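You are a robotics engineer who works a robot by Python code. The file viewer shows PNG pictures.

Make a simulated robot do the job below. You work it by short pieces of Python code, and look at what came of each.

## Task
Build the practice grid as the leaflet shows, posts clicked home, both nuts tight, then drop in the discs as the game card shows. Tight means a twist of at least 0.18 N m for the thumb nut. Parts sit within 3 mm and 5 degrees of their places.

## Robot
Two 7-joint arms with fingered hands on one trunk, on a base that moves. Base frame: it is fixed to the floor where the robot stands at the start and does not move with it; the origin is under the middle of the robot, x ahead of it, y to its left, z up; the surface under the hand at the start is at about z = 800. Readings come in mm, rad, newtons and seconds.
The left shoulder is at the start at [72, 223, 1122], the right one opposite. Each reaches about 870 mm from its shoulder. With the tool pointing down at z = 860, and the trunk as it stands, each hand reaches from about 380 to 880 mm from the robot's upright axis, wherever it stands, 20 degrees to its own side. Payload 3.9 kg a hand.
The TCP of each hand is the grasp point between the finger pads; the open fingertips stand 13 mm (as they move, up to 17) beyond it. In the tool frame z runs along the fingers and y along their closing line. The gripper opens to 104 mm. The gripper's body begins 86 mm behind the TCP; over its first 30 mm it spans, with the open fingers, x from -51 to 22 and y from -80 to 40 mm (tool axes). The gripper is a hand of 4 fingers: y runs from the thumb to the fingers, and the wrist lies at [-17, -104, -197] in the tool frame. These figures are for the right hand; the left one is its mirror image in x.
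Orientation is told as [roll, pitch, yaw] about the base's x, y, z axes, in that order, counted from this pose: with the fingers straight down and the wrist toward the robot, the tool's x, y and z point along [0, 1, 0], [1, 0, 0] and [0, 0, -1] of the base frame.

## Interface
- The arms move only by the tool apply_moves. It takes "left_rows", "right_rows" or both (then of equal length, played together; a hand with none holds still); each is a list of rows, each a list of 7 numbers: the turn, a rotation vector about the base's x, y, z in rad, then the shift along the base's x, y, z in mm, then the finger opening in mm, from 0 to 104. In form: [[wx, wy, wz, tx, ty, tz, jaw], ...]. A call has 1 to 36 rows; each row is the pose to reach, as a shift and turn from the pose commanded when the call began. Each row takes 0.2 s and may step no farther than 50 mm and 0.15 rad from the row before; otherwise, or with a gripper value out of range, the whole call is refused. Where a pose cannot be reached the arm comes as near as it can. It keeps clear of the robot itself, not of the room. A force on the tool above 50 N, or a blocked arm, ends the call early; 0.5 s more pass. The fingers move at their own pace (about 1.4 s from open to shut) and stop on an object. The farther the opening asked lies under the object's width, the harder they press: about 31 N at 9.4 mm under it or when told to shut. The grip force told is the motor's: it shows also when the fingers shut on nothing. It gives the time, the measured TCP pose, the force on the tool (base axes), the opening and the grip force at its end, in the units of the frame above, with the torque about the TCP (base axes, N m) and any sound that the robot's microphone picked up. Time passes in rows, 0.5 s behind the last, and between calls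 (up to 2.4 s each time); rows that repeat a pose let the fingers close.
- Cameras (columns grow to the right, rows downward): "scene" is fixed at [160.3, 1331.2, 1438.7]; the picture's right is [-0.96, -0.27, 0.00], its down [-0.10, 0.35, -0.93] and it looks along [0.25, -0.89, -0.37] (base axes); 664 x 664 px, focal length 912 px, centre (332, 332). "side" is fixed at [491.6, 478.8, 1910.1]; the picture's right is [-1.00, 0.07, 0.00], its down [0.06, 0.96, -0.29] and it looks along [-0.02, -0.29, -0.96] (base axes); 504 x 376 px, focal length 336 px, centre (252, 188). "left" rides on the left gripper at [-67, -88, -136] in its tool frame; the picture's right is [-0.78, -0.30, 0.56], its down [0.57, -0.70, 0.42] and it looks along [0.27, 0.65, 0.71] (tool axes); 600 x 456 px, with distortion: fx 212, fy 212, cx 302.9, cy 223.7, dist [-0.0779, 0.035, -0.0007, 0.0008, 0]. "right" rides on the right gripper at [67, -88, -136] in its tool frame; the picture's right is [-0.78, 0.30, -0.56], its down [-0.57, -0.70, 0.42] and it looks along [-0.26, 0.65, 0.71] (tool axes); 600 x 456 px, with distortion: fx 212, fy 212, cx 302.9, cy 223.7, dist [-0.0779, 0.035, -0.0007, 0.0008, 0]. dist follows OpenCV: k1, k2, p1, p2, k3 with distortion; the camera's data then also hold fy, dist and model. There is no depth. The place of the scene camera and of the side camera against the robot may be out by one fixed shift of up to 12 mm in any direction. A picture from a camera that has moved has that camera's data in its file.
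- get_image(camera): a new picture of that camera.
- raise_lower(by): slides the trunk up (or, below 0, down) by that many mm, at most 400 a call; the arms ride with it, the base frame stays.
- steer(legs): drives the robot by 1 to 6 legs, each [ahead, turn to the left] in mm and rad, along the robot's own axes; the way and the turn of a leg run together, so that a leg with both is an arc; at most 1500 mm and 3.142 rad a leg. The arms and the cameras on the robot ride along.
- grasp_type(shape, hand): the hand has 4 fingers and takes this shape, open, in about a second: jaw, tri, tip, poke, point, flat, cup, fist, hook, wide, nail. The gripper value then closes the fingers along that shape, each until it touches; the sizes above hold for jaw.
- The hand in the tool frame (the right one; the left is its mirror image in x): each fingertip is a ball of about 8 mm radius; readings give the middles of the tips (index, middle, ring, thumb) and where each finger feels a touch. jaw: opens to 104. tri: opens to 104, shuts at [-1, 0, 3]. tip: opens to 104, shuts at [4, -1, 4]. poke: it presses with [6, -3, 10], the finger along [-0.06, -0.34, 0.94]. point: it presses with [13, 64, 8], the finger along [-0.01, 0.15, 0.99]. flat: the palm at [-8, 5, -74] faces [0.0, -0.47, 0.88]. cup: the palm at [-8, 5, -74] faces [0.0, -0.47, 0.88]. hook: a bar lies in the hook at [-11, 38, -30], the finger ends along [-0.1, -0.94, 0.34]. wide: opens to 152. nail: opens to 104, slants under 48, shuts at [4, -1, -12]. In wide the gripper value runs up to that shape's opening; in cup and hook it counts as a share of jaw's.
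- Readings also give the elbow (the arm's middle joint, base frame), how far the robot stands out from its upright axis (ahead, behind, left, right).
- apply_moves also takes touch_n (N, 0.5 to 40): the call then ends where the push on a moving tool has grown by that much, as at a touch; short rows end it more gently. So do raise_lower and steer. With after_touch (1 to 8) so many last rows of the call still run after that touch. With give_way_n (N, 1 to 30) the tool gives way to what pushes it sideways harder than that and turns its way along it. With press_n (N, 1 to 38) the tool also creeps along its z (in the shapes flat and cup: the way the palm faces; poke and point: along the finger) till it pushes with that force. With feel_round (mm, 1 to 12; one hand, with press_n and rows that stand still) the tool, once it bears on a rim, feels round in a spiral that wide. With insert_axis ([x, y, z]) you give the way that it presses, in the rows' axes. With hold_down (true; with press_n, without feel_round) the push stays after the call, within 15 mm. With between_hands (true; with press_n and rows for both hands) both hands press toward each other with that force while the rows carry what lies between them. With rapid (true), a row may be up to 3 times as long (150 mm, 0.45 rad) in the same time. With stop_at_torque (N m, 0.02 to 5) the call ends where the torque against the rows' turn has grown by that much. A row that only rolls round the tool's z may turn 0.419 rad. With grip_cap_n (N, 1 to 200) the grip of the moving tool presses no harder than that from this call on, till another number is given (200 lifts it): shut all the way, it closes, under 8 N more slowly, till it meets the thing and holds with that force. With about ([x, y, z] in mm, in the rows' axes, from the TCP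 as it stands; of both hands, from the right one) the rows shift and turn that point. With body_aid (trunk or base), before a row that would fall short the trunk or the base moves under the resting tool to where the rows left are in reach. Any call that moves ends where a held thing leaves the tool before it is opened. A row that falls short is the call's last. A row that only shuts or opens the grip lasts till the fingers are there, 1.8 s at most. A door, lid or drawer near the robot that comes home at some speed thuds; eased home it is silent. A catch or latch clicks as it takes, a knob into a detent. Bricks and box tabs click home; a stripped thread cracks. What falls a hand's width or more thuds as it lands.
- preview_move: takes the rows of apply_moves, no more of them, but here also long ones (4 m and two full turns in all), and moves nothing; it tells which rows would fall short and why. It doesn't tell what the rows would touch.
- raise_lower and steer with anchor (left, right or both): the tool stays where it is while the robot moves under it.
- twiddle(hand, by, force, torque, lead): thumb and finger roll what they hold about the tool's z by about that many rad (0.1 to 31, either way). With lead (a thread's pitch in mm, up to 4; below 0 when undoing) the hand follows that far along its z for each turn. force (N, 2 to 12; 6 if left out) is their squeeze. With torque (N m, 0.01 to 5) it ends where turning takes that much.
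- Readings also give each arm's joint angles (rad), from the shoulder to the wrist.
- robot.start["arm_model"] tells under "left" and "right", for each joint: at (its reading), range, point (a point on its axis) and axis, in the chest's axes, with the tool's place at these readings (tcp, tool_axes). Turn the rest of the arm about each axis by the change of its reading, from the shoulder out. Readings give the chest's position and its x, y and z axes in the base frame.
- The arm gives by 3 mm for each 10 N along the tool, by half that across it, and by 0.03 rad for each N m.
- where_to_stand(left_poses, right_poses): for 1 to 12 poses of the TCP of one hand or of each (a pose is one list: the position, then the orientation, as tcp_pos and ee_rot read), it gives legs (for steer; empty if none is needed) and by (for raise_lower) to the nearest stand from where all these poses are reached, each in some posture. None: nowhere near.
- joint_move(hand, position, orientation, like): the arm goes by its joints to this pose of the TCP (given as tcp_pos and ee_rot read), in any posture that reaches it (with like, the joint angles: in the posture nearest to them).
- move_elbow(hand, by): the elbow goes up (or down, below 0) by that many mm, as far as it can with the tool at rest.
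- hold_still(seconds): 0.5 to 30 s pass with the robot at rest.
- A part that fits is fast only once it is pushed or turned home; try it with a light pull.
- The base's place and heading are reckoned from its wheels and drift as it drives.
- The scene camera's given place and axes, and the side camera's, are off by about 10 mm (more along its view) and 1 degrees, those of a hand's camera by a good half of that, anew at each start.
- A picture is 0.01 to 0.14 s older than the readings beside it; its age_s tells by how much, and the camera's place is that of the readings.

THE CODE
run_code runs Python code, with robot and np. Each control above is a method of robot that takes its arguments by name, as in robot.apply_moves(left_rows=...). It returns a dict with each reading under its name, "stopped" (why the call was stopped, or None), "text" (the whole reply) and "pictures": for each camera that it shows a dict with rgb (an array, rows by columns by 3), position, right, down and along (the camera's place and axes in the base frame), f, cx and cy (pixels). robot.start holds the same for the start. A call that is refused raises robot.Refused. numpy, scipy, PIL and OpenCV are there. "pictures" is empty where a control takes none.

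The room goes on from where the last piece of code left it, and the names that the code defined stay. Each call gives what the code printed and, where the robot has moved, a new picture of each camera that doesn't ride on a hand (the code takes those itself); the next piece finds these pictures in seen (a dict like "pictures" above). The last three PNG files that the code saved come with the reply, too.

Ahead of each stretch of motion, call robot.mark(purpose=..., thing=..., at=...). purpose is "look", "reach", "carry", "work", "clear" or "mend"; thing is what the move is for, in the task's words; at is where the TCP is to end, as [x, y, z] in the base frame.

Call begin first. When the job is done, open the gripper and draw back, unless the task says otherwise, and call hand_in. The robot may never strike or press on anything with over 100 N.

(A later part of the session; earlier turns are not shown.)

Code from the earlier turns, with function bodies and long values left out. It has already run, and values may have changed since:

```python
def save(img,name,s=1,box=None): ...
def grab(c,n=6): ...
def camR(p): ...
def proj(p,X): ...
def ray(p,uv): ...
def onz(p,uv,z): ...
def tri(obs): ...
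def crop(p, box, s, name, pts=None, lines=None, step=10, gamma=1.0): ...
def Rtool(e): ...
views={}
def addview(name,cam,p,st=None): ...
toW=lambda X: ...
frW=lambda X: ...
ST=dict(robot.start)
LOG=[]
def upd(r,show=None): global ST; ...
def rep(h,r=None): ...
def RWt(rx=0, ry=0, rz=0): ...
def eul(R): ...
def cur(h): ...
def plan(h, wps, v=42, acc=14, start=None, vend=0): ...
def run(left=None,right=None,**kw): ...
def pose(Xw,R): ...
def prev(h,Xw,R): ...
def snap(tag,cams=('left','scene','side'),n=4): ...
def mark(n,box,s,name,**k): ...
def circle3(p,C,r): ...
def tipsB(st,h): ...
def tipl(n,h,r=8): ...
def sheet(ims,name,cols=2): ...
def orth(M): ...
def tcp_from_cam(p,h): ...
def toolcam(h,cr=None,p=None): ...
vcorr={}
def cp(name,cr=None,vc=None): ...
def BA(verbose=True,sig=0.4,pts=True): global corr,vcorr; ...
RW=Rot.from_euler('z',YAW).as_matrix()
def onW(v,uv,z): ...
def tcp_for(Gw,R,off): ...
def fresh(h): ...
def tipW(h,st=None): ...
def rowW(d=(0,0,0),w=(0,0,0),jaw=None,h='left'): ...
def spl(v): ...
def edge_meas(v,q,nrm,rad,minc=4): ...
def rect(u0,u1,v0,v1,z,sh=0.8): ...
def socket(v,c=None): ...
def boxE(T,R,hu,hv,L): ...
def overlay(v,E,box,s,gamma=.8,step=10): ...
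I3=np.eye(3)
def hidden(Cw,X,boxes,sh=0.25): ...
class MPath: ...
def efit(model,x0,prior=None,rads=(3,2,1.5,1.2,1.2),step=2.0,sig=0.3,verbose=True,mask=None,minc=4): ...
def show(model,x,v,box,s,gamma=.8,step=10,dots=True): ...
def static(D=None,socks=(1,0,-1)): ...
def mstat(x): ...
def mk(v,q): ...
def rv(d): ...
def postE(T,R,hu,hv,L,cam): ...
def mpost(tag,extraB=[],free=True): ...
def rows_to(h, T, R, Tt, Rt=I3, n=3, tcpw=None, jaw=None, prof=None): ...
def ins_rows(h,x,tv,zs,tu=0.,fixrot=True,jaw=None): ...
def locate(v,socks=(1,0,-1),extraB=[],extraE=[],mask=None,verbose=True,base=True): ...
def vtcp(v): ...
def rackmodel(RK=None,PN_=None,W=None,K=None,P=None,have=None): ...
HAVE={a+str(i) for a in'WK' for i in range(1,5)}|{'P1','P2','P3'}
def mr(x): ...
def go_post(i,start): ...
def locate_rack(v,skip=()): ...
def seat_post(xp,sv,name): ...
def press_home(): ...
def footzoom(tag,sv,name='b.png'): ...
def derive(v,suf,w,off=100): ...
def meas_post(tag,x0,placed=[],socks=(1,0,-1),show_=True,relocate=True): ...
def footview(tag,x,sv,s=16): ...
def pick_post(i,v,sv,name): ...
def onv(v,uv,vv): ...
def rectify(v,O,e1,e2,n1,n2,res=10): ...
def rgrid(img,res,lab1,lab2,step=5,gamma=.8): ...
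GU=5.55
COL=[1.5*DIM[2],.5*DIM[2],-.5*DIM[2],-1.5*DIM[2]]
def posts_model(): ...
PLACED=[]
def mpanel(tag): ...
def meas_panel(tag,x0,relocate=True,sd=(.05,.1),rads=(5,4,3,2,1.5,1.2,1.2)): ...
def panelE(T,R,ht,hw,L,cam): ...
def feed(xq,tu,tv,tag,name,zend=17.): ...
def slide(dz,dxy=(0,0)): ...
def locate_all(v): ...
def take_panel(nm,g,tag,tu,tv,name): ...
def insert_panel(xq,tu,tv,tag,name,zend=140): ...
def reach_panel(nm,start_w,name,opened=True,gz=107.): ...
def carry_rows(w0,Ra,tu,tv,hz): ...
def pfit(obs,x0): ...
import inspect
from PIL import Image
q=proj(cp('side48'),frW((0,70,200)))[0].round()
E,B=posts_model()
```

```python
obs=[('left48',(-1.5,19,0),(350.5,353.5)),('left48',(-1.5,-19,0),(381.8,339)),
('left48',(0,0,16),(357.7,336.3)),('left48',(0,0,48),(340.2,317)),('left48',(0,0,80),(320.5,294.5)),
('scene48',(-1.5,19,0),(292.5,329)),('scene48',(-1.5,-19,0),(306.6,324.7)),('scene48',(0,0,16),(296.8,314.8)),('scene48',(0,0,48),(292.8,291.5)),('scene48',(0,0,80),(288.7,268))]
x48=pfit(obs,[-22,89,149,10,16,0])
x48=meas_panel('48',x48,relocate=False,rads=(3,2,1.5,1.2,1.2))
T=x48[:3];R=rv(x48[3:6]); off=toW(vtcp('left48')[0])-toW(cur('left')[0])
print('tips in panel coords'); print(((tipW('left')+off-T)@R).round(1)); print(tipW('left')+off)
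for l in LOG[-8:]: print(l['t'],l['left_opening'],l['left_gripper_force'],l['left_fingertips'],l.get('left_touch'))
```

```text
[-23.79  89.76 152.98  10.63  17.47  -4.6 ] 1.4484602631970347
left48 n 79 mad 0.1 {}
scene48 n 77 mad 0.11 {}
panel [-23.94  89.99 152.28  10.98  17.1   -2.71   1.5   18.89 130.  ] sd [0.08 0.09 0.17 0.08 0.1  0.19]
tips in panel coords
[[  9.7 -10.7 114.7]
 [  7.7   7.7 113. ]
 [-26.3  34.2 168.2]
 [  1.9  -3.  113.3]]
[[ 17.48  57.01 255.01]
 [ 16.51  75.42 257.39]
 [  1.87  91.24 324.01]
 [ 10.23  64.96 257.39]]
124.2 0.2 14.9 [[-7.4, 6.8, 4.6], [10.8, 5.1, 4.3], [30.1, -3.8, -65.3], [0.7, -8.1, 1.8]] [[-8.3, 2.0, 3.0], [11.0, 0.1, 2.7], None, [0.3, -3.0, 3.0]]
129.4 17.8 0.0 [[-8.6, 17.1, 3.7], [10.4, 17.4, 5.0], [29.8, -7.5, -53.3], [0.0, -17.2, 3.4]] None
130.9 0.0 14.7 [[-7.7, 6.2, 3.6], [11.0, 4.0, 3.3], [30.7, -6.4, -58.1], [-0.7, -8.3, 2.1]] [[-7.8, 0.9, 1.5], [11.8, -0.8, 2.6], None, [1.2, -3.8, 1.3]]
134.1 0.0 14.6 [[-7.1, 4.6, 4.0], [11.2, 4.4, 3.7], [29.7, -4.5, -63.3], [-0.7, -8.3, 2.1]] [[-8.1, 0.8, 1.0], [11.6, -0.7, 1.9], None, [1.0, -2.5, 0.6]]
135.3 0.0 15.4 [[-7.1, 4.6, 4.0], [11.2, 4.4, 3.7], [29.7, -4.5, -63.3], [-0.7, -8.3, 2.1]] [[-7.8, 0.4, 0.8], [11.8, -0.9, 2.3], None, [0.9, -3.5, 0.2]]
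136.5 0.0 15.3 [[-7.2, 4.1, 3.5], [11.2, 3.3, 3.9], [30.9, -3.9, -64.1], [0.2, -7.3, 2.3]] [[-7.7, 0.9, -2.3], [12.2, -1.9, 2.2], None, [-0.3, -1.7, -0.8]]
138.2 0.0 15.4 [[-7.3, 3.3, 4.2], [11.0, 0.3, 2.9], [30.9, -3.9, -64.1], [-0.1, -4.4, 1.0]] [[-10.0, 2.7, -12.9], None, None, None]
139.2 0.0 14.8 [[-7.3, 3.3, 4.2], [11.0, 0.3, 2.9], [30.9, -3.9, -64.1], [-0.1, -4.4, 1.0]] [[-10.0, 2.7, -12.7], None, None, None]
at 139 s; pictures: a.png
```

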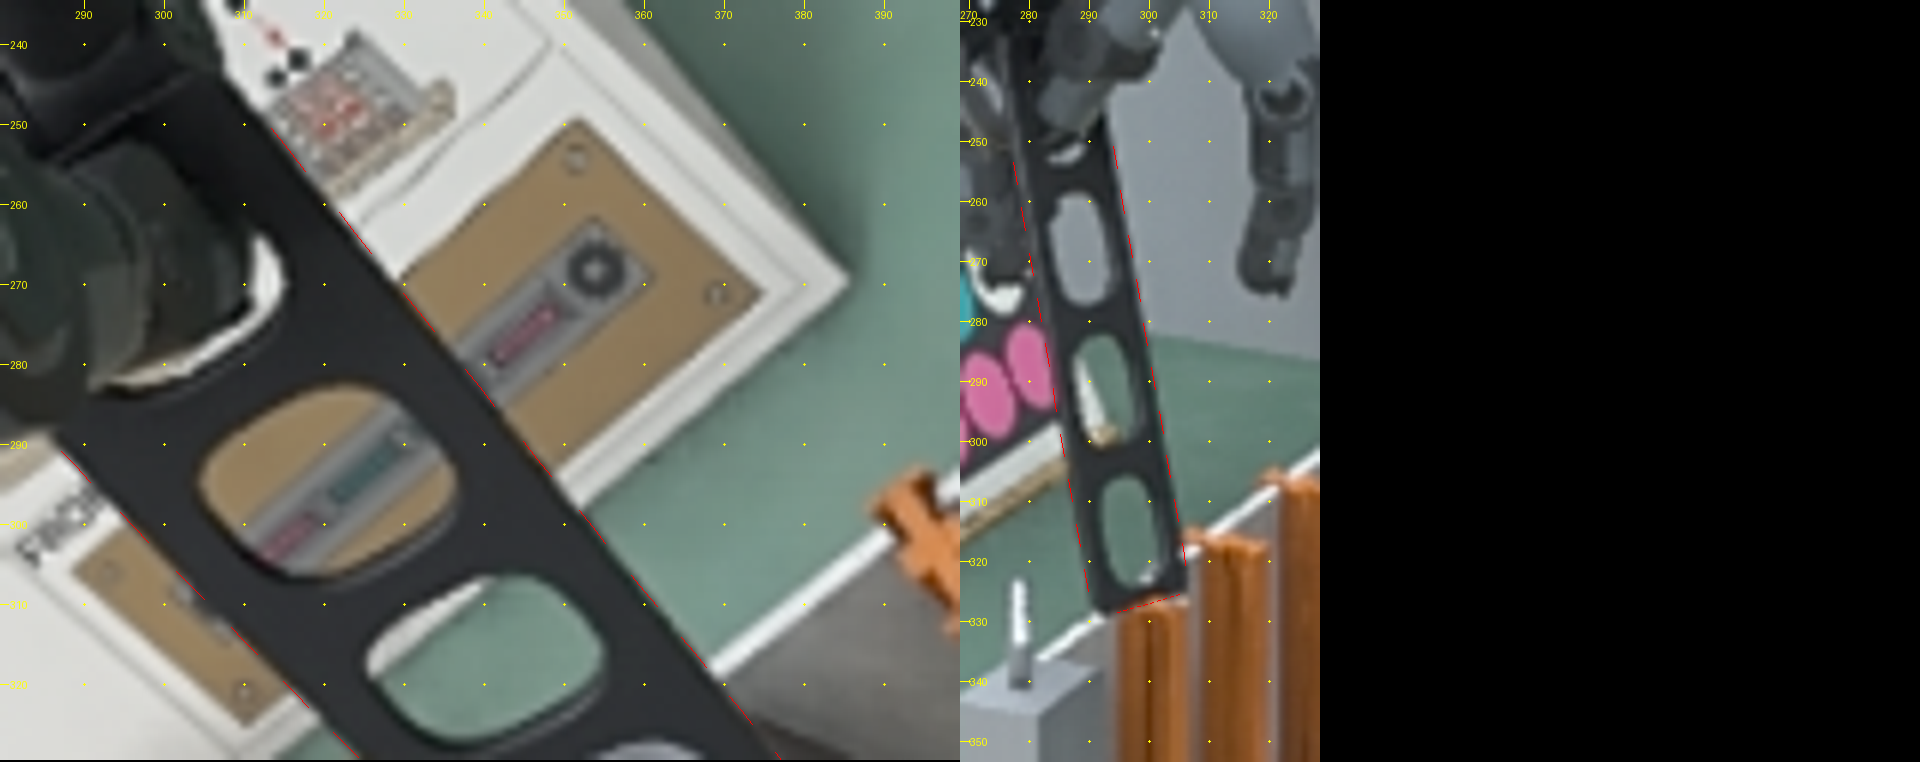

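```python
robot.mark(purpose='mend',thing='first black window panel',at=frW((-3,65,262)).tolist())
p0,R_=cur('left')
Rt=RW@rv([-5.3,1.5,0])@RW.T@R_
rows=plan('left',[dict(p=p0+RW@np.array([-17,0.5,3]),R=Rt)],v=8,acc=3,start=(p0,R_))
print(len(rows))
r=run(left=rows+[rows[-1]]*3,grip_cap_n=3)
print(r['left_joint angles'],r['left_elbow'])
snap('49')
sheet([crop(cp('left49'),(260,210,420,365),6,None,gamma=.6),crop(cp('scene49'),(255,205,335,355),6,None,gamma=.6)],'b.png')
```

```text
5
t 141.0 stopped: None | left W [ -1.7  65.4 262. ] rot [-0.52 -9.57 -6.75] F [-0.2 -0.2 -0.8] T [0.02 0.01 0.  ] open 0.0 grip 2.9
   tips [[-7.1, 3.3, 3.5], [10.7, 2.5, 3.0], [30.4, -6.5, -59.7], [0.1, -5.7, 2.0]] {'left_mean force': [-0.04, 0.23, -0.37], 'right_mean force': [-0.15, -0.03, -0.13], "left joints allow a turn about the tool's z of": [1.92, -1.745]}
[-0.051, 2.19, 0.314, 2.34, 1.585, -0.653, 0.867] [100.6, 455.2, 1297.6]
at 141 s; pictures: scene, side, b.png
```

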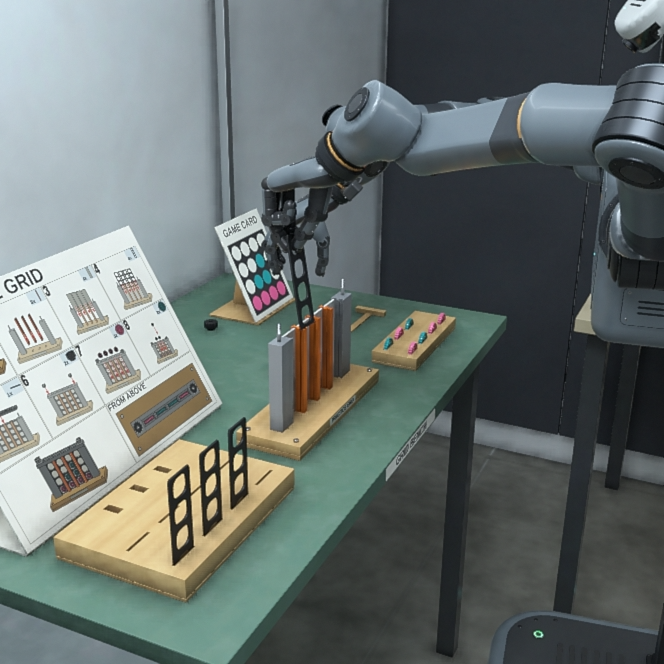

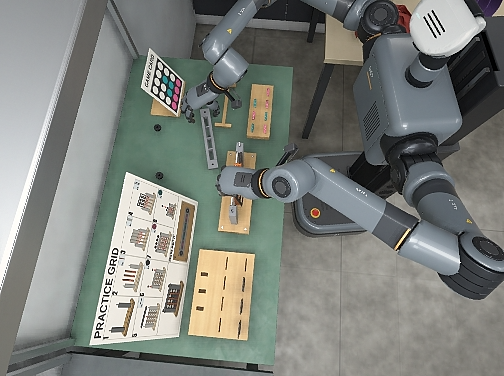

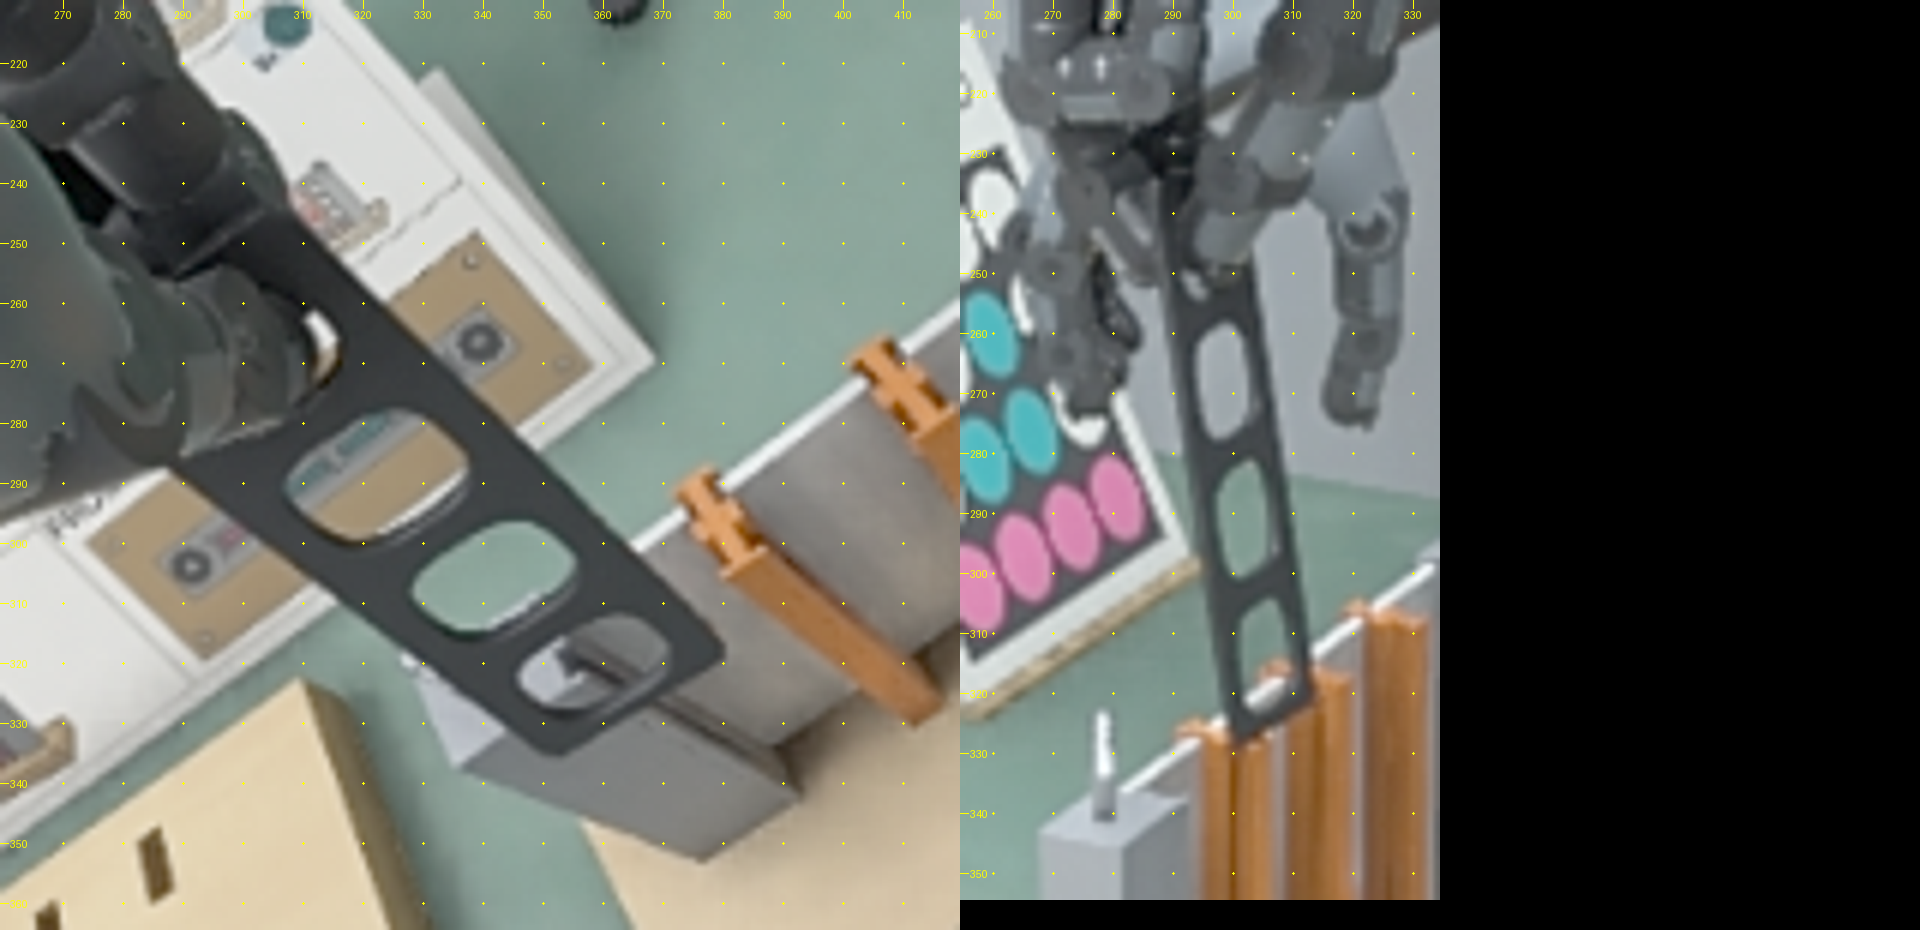

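```python
E,B=posts_model()
locate('left49',socks=(),extraE=E,extraB=B+PLACED+[(np.array([-28,66,149.]),rv([0,12,-1]),8,24,140)])
obs=[('left49',(-1.5,19,0),(352,335.5)),('left49',(-1.5,-19,0),(380.5,319)),
('left49',(0,0,16),(358.5,319.7)),('left49',(0,0,48),(342,305.5)),('left49',(0,0,80),(322.5,288.7)),
('scene49',(-1.5,19,0),(301.5,328.5)),('scene49',(-1.5,-19,0),(313.6,321.7)),('scene49',(0,0,16),(305.3,313.8)),('scene49',(0,0,48),(301.8,291)),('scene49',(0,0,80),(298.4,268))]
x49=pfit(obs,[-28,66,149,0,12,0])
x49=meas_panel('49',x49,relocate=False,rads=(3,2,1.5,1.2,1.2))
T=x49[:3];R=rv(x49[3:6]); off=toW(vtcp('left49')[0])-toW(cur('left')[0])
print('tips in panel coords'); print(((tipW('left')+off-T)@R).round(1)); print(tipW('left')+off)
```

```text
left49 score 238 of 315, mad 0.11 corr [ 0.63  2.02  3.9  -0.17 -0.97 -0.48] tcp [ -2.26  64.41 262.3 ]
[-26.45  71.42 149.33   2.16  10.14  -2.43] 0.9361073946084844
left49 n 77 mad 0.05 {}
scene49 n 75 mad 0.09 {}
panel [-26.76  71.35 148.83   1.82  10.19  -1.76   1.51  18.89 130.  ] sd [0.09 0.08 0.2  0.07 0.1  0.19]
tips in panel coords
[[  7.8 -10.4 114.2]
 [  8.5   7.5 114. ]
 [-19.3  31.  169.4]
 [ -0.5  -2.4 112.4]]
[[  0.7   56.88 259.46]
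 [  1.96  74.66 259.66]
 [-14.79  97.05 319.82]
 [ -7.5   65.11 259.38]]
at 141 s; pictures: a.png
```

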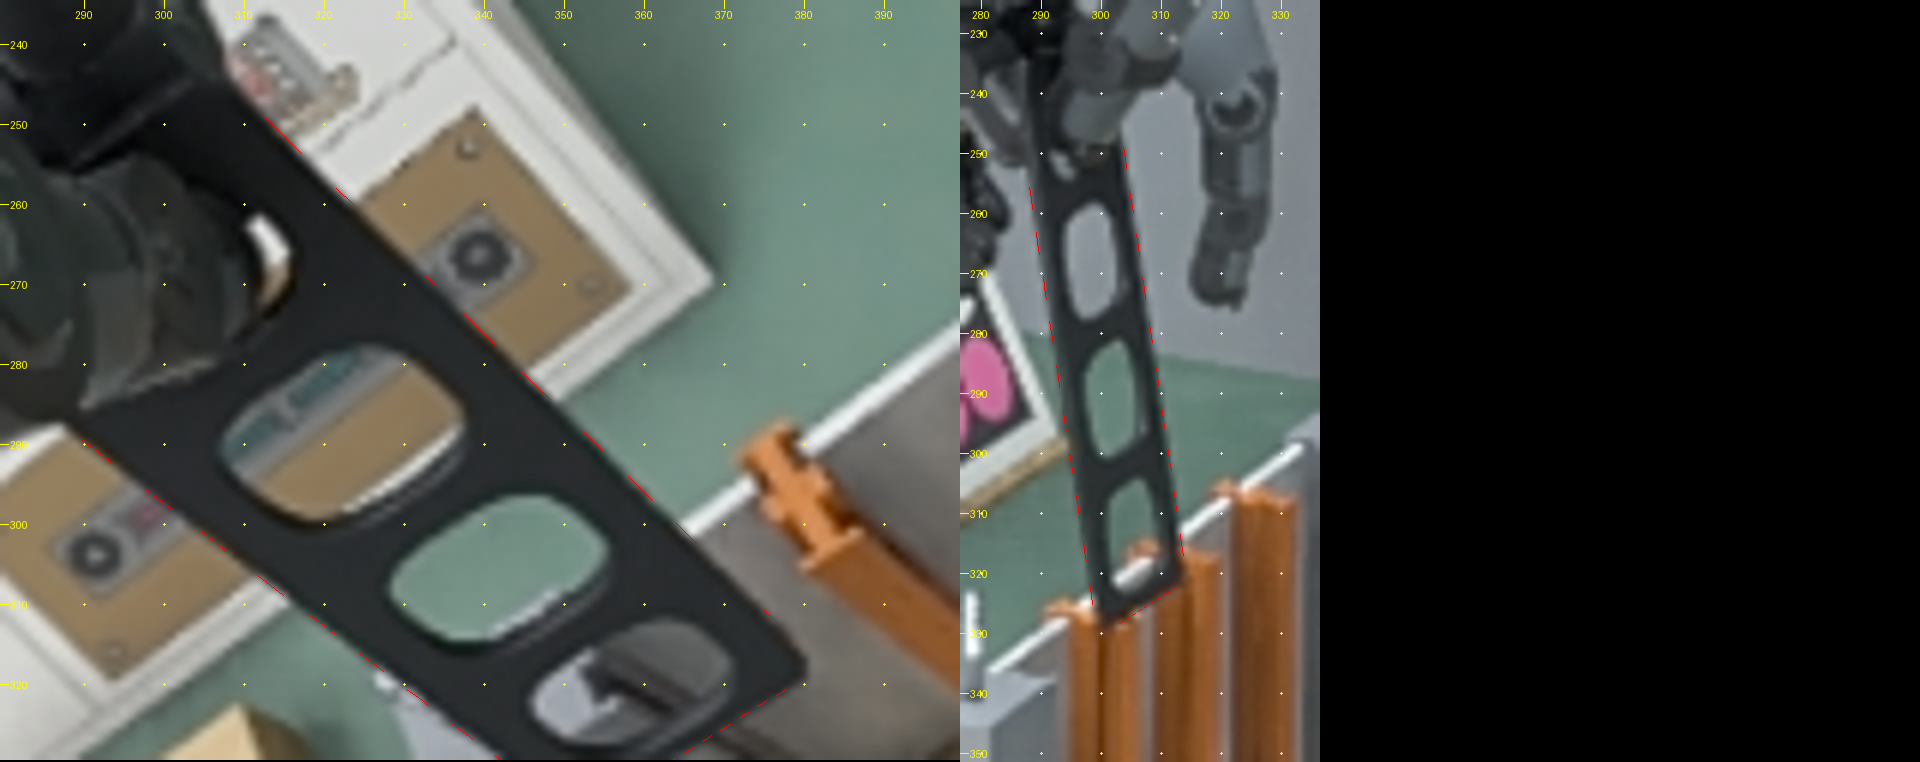

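```python
robot.mark(purpose='carry',thing='first black window panel',at=frW((19,62,250)).tolist())
tw=toW(vtcp('left49')[0])
rows=rows_to('left',x49[:3],rv(x49[3:6]),(-GU,COL[0],135.5),Rt=rv([0.3,10.2,0]),n=4,tcpw=tw,prof=[0.05,0.35,0.8,1])
r=run(left=rows+[rows[-1]]*2)
print(r['left_joint angles'],r['left_elbow'])
snap('50')
x50=meas_panel('50',[-GU,COL[0],135.5,0.3,10,0],rads=(7,5,3,2,1.5,1.2,1.2))
sheet([show(mpanel('50'),x50,'left50',(280,235,400,345),8,gamma=.6),show(mpanel('50'),x50,'scene50',(255,225,325,355),7,gamma=.6)],'a.png')
```

```text
t 142.3 stopped: None | left W [ 20.   63.5 248.7] rot [-1.66 -9.63 -4.86] F [ 0.4  0.3 -0.1] T [ 0.02  0.02 -0.01] open 0.0 grip 3.2
   tips [[-7.1, 3.3, 3.5], [10.7, 2.5, 3.0], [29.1, -6.0, -59.3], [0.1, -5.7, 2.0]] {'left_mean force': [0.73, 0.1, -0.36], 'right_mean force': [0.33, -0.02, 0.04], "left joints allow a turn about the tool's z of": [1.745, -1.396]}
[-0.183, 2.314, 0.358, 2.281, 1.553, -0.532, 0.963] [121.8, 429.5, 1320.2]
left50 score 257 of 325, mad 0.11 corr [ 0.86  0.96  2.89 -0.46 -0.71  0.22] tcp [ 18.51  62.53 249.01]
left50 n 76 mad 0.05 {}
scene50 n 72 mad 0.08 {}
panel [ -6.86  65.97 135.5    0.3   10.64  -0.06   1.5   18.87 130.  ] sd [0.09 0.08 0.2  0.07 0.1  0.19]
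at 142 s; pictures: scene, side, a.png
```

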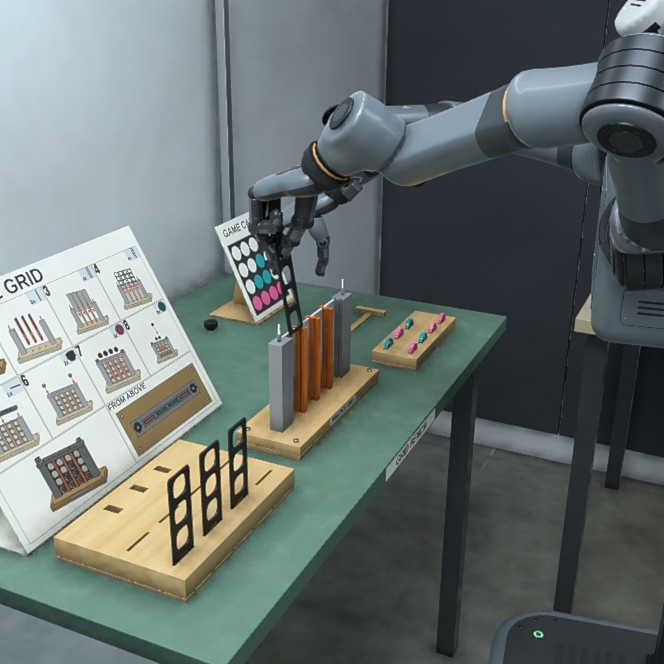

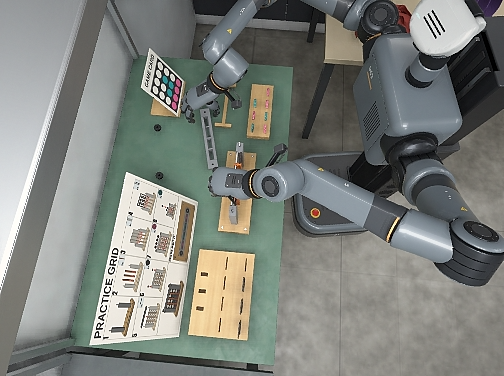

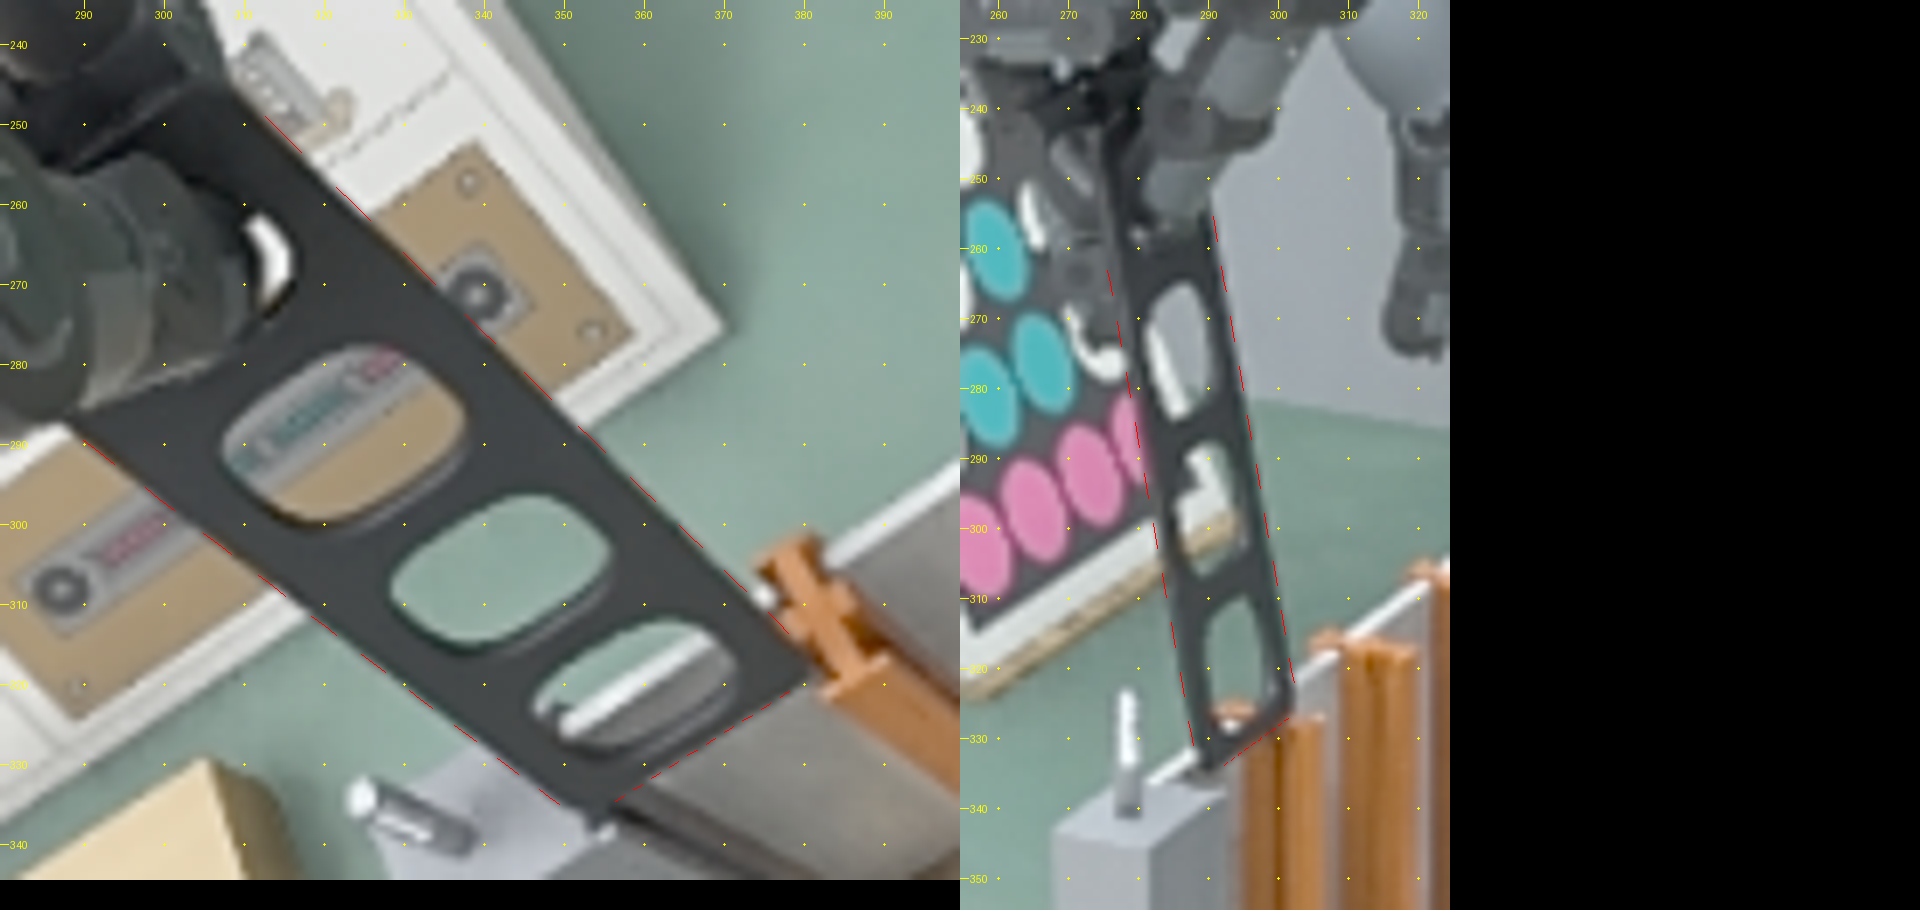

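```python
rows=[rowW((0.7,-0.2,-2)),rowW((1.0,-0.35,-5)),rowW((1.0,-0.35,-8)),rowW((1.0,-0.35,-10.5))]
r=run(left=rows,touch_n=2)
snap('51')
x51=meas_panel('51',[-GU,COL[0],125.5,0.3,10.5,0],rads=(5,3,2,1.5,1.2,1.2))
sheet([show(mpanel('51'),x51,'left51',(300,265,410,345),9,gamma=.6),show(mpanel('51'),x51,'scene51',(255,235,325,355),7,gamma=.6)],'a.png')
```

```text
t 143.5 stopped: None | left W [ 19.6  61.  237.5] rot [-1.78 -9.63 -4.92] F [-0.   0.2  0.4] T [ 0.02 -0.01  0.02] open 0.0 grip 2.9
   tips [[-7.1, 3.3, 3.5], [10.7, 2.5, 3.0], [29.1, -6.0, -59.3], [0.1, -5.7, 2.0]] {"left joints allow a turn about the tool's z of": [0.175, -1.396]}
left51 score 272 of 336, mad 0.10 corr [ 1.02 -0.36  1.62  0.49 -1.25  0.77] tcp [ 20.02  60.95 238.32]
left51 n 76 mad 0.05 {}
scene51 n 70 mad 0.08 {}
panel [ -5.52  65.52 124.77   0.98  10.54   0.98   1.5   18.91 130.  ] sd [0.09 0.08 0.21 0.08 0.11 0.2 ]
at 144 s; pictures: scene, side, a.png
```

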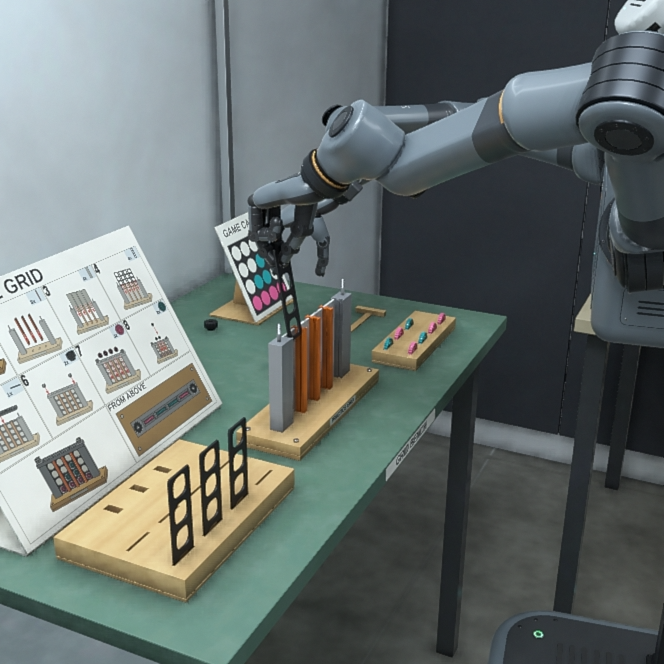

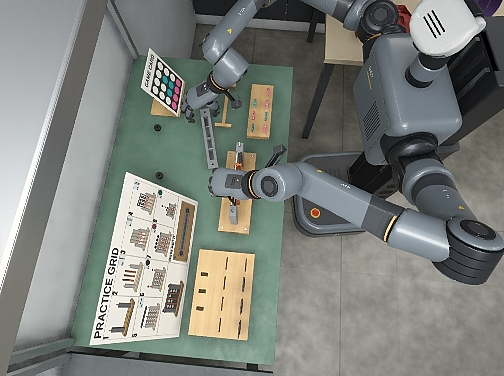

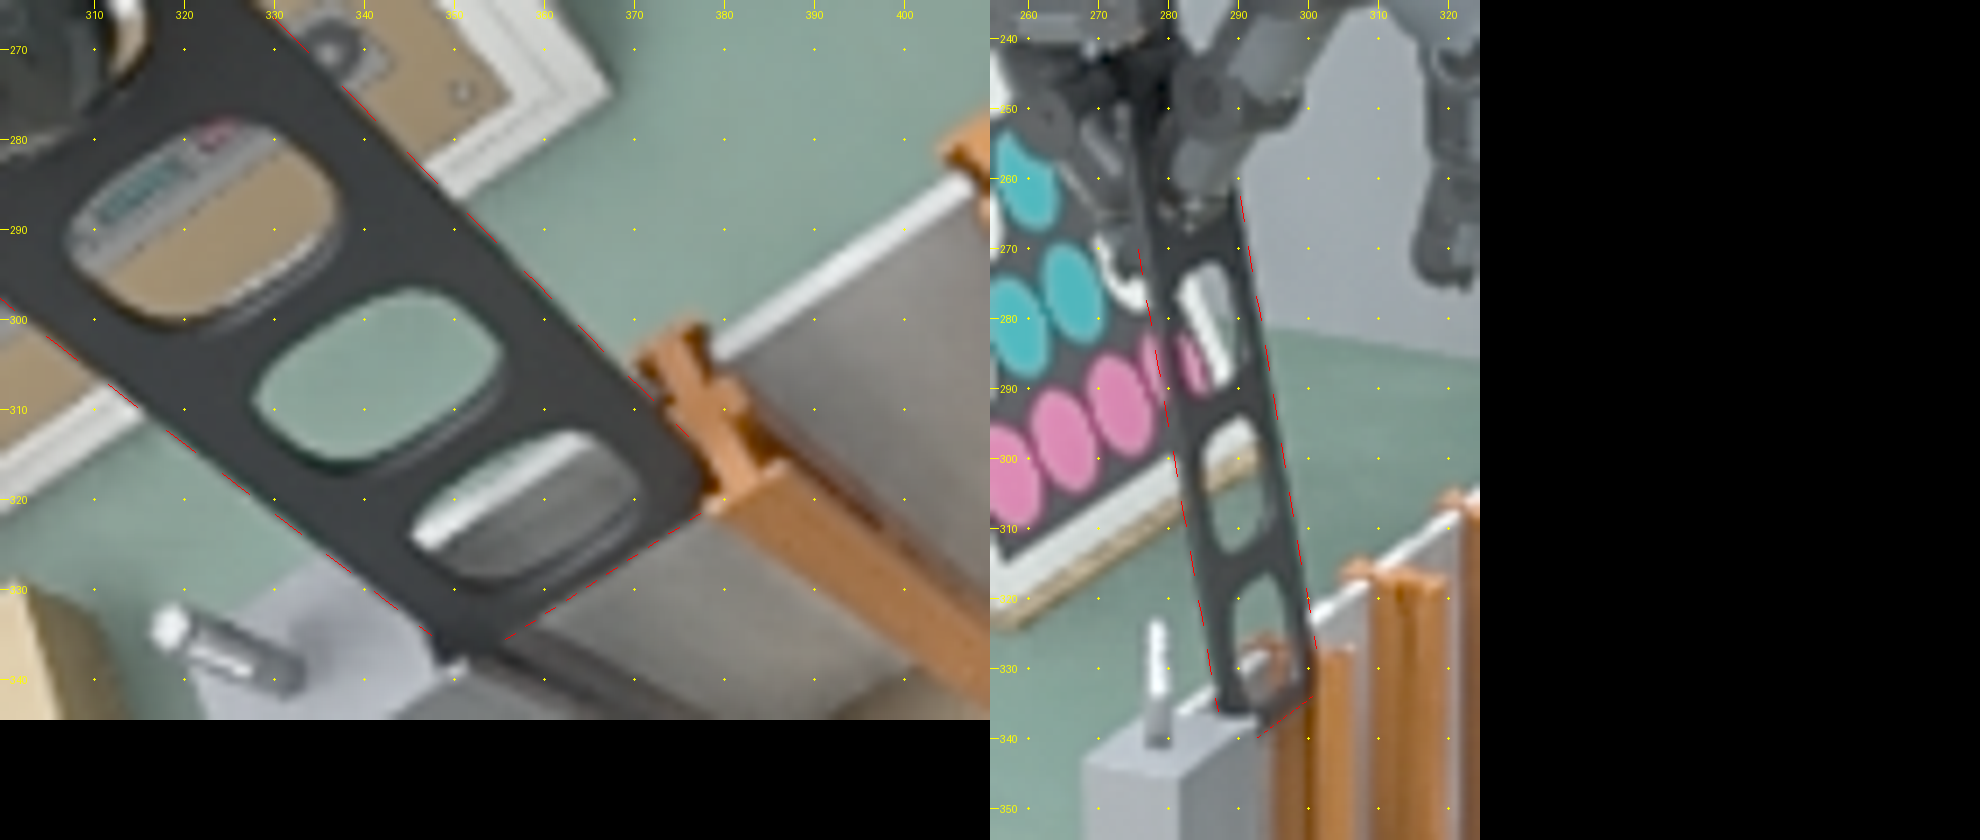

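```python
robot.mark(purpose='carry',thing='first black window panel',at=frW((-1.2,63,144)).tolist())
rows=[rowW((-3,0.3,0)),rowW((-7.5,0.7,0)),rowW((-12,1.1,0)),rowW((-16.5,1.5,-0.3)),rowW((-19.7,1.8,-2)),rowW((-21,1.9,-6)),rowW((-21.2,1.9,-10.7)),rowW((-21.2,1.9,-15.5)),rowW((-21.2,1.9,-20))]
r=run(left=rows,touch_n=2.5)
snap('52')
x52=meas_panel('52',[-GU,COL[0],103,0,0,0],rads=(5,3,2,1.5,1.2,1.2))
sheet([show(mpanel('52'),x52,'left52',(280,235,410,345),8,gamma=.6),show(mpanel('52'),x52,'scene52',(255,245,325,365),7,gamma=.6)],'a.png')
```

```text
t 145.8 stopped: None | left W [ -0.7  62.2 218.8] rot [-1.78 -9.63 -4.92] F [0.1 0.8 0. ] T [-0.    0.01 -0.01] open 0.0 grip 3.1
   tips [[-7.1, 3.3, 3.5], [10.7, 2.5, 3.0], [29.1, -6.0, -59.3], [0.1, -5.7, 2.0]] {"left joints allow a turn about the tool's z of": [0.175, -1.571]}
left52 score 294 of 375, mad 0.11 corr [0.18 1.97 1.68 0.29 0.35 0.06] tcp [ -0.96  62.77 218.2 ]
left52 n 53 mad 0.06 {}
scene52 n 52 mad 0.07 {}
panel [ -5.27  66.3  102.04   0.39   0.13   1.4    1.49  18.85 130.  ] sd [0.19 0.15 0.39 0.12 0.16 0.22]
at 146 s; pictures: scene, side
```

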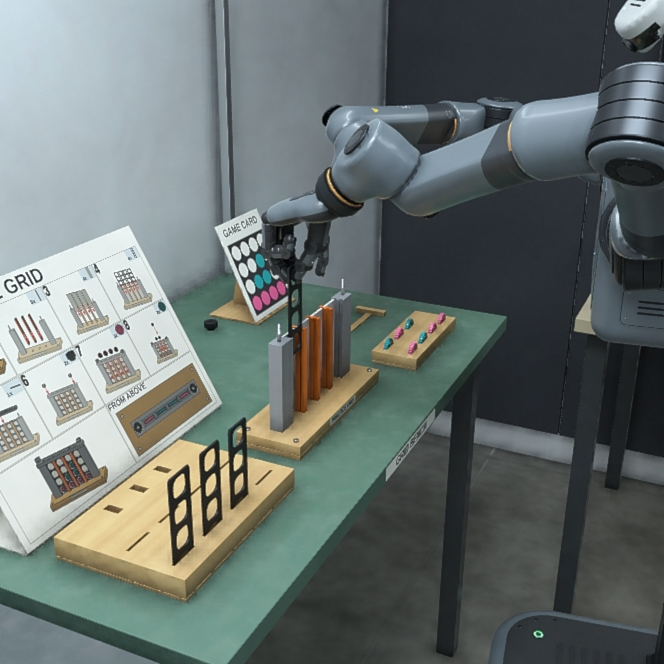

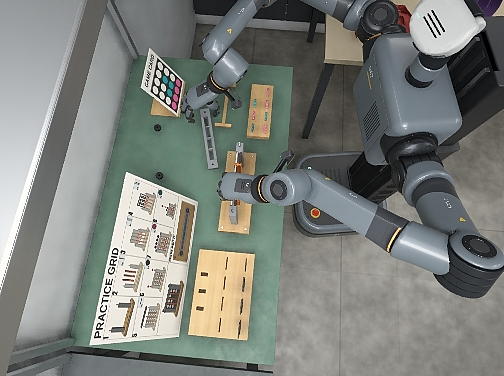

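```python
p0,R_=cur('left'); rows=plan('left',[dict(p=p0+RW@np.array([-0.2,0.2,-73.5]))],v=14,acc=5,start=(p0,R_))
r=run(left=rows)
print(r['left_joint angles'],r['left_elbow'])
snap('53')
E,B=posts_model(); locate('left53',socks=(),extraE=E,extraB=B+PLACED+[(np.array([-5.5,65.6,28.]),I3,3,20,130)])
sheet([crop(cp('left53'),(260,200,440,365),5,None,gamma=.6),crop(cp('scene53'),(255,285,335,435),6,None,gamma=.6)],'b.png')
```

```text
t 147.8 stopped: None | left W [ -2.   65.  145.1] rot [-1.78 -9.63 -4.97] F [ 0.7 -0.3 -0.4] T [-0.   -0.03  0.  ] open 0.0 grip 3.4
   tips [[-7.1, 3.3, 3.5], [11.0, 3.6, 2.7], [29.1, -6.0, -59.3], [0.1, -5.7, 2.0]] {"left joints allow a turn about the tool's z of": [1.92, -1.571]}
[-0.49, 2.231, 0.305, 2.365, 0.819, -0.442, 1.433] [135.3, 456.3, 1282.3]
left53 score 348 of 490, mad 0.14 corr [-0.15  0.93  3.02  0.39 -0.52 -0.6 ] tcp [ -2.14  63.68 144.95]
at 148 s; pictures: scene, side, b.png
```

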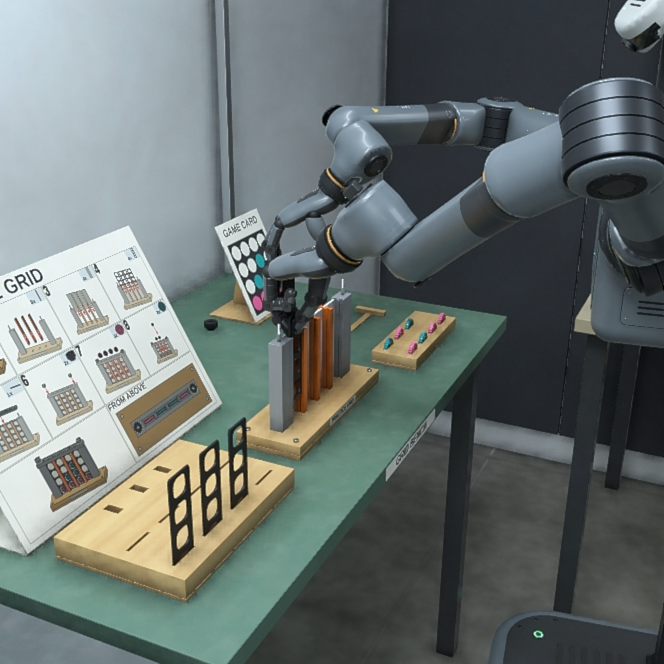

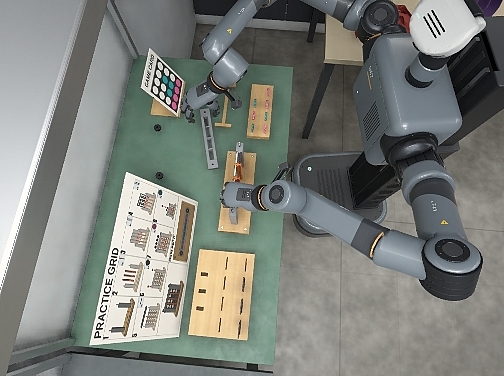

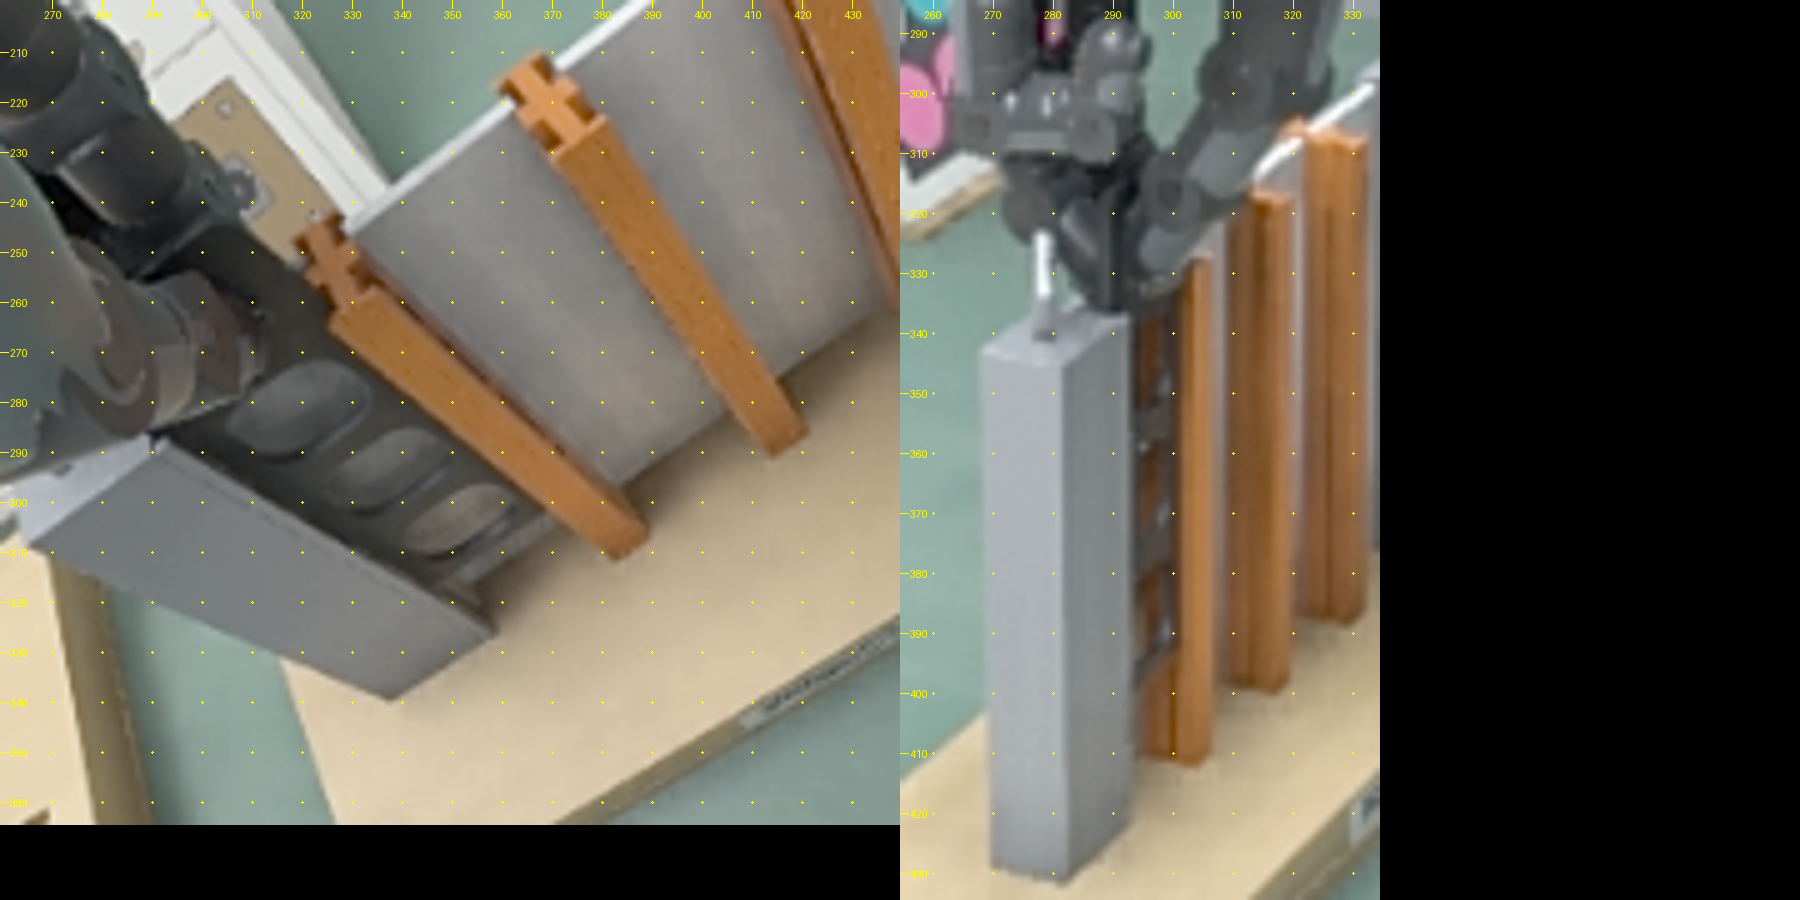

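```python
for l in LOG:
    if 128<l['t']<139: print(l['t'],toW(l['left_tcp_pos']).round(1),tipW('left',l)[[0,1,3]].round(1).tolist(),l['left_gripper_force'],l['left_elbow'])
print([k for k in views if k.startswith('left')][-14:])
for k in ['left42','left43','left44','left45']:
    if k in views: print(k,views[k]['st']['t'],toW(vtcp(k)[0]),k in vcorr)
print(HAVE)
ims=[crop(cp(k),(250,200,400,340),5,None,gamma=.55) for k in ['left42','left43','left44','left45'] if k in views]
sheet(ims,'b.png')
```

```text
129.4 [-50.  239.5 113.6] [[-33.4, 229.5, 111.0], [-31.5, 248.4, 109.8], [-66.9, 240.8, 109.1]] 0.0 [78.3, 467.3, 1282.6]
130.9 [-49.7 239.5 113.7] [[-43.9, 231.3, 110.5], [-44.6, 250.2, 110.7], [-57.8, 239.5, 111.1]] 14.7 [78.3, 467.3, 1282.6]
134.1 [ -4.9  65.9 271.3] [[-0.8, 58.3, 267.7], [1.1, 76.5, 268.0], [-13.0, 66.1, 268.5]] 14.6 [102.7, 427.7, 1326.3]
135.3 [ -5.3  64.8 263.4] [[-0.9, 57.3, 260.1], [1.0, 75.5, 261.0], [-13.1, 65.2, 259.8]] 15.4 [91.4, 440.3, 1314.1]
136.5 [ -1.6  65.6 258.9] [[2.2, 58.0, 256.0], [3.7, 76.4, 256.1], [-8.2, 66.8, 255.3]] 15.3 [97.9, 440.7, 1312.2]
138.2 [ 15.3  64.2 258.8] [[18.4, 56.8, 254.6], [17.4, 75.2, 257.0], [11.2, 64.7, 257.0]] 15.4 [115.2, 428.8, 1322.7]
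['left40', 'left41', 'left42', 'left43', 'left44', 'left45', 'left46', 'left47', 'left48', 'left49', 'left50', 'left51', 'left52', 'left53']
left42 134.1 [ -5.66  65.47 271.94] True
left43 135.3 [ -5.64  64.59 263.58] True
left44 136.5 [ -4.13  65.32 258.59] True
left45 138.2 [ 14.32  64.37 259.18] True
{'K4', 'K2', 'K3'}
at 148 s; pictures: b.png
```

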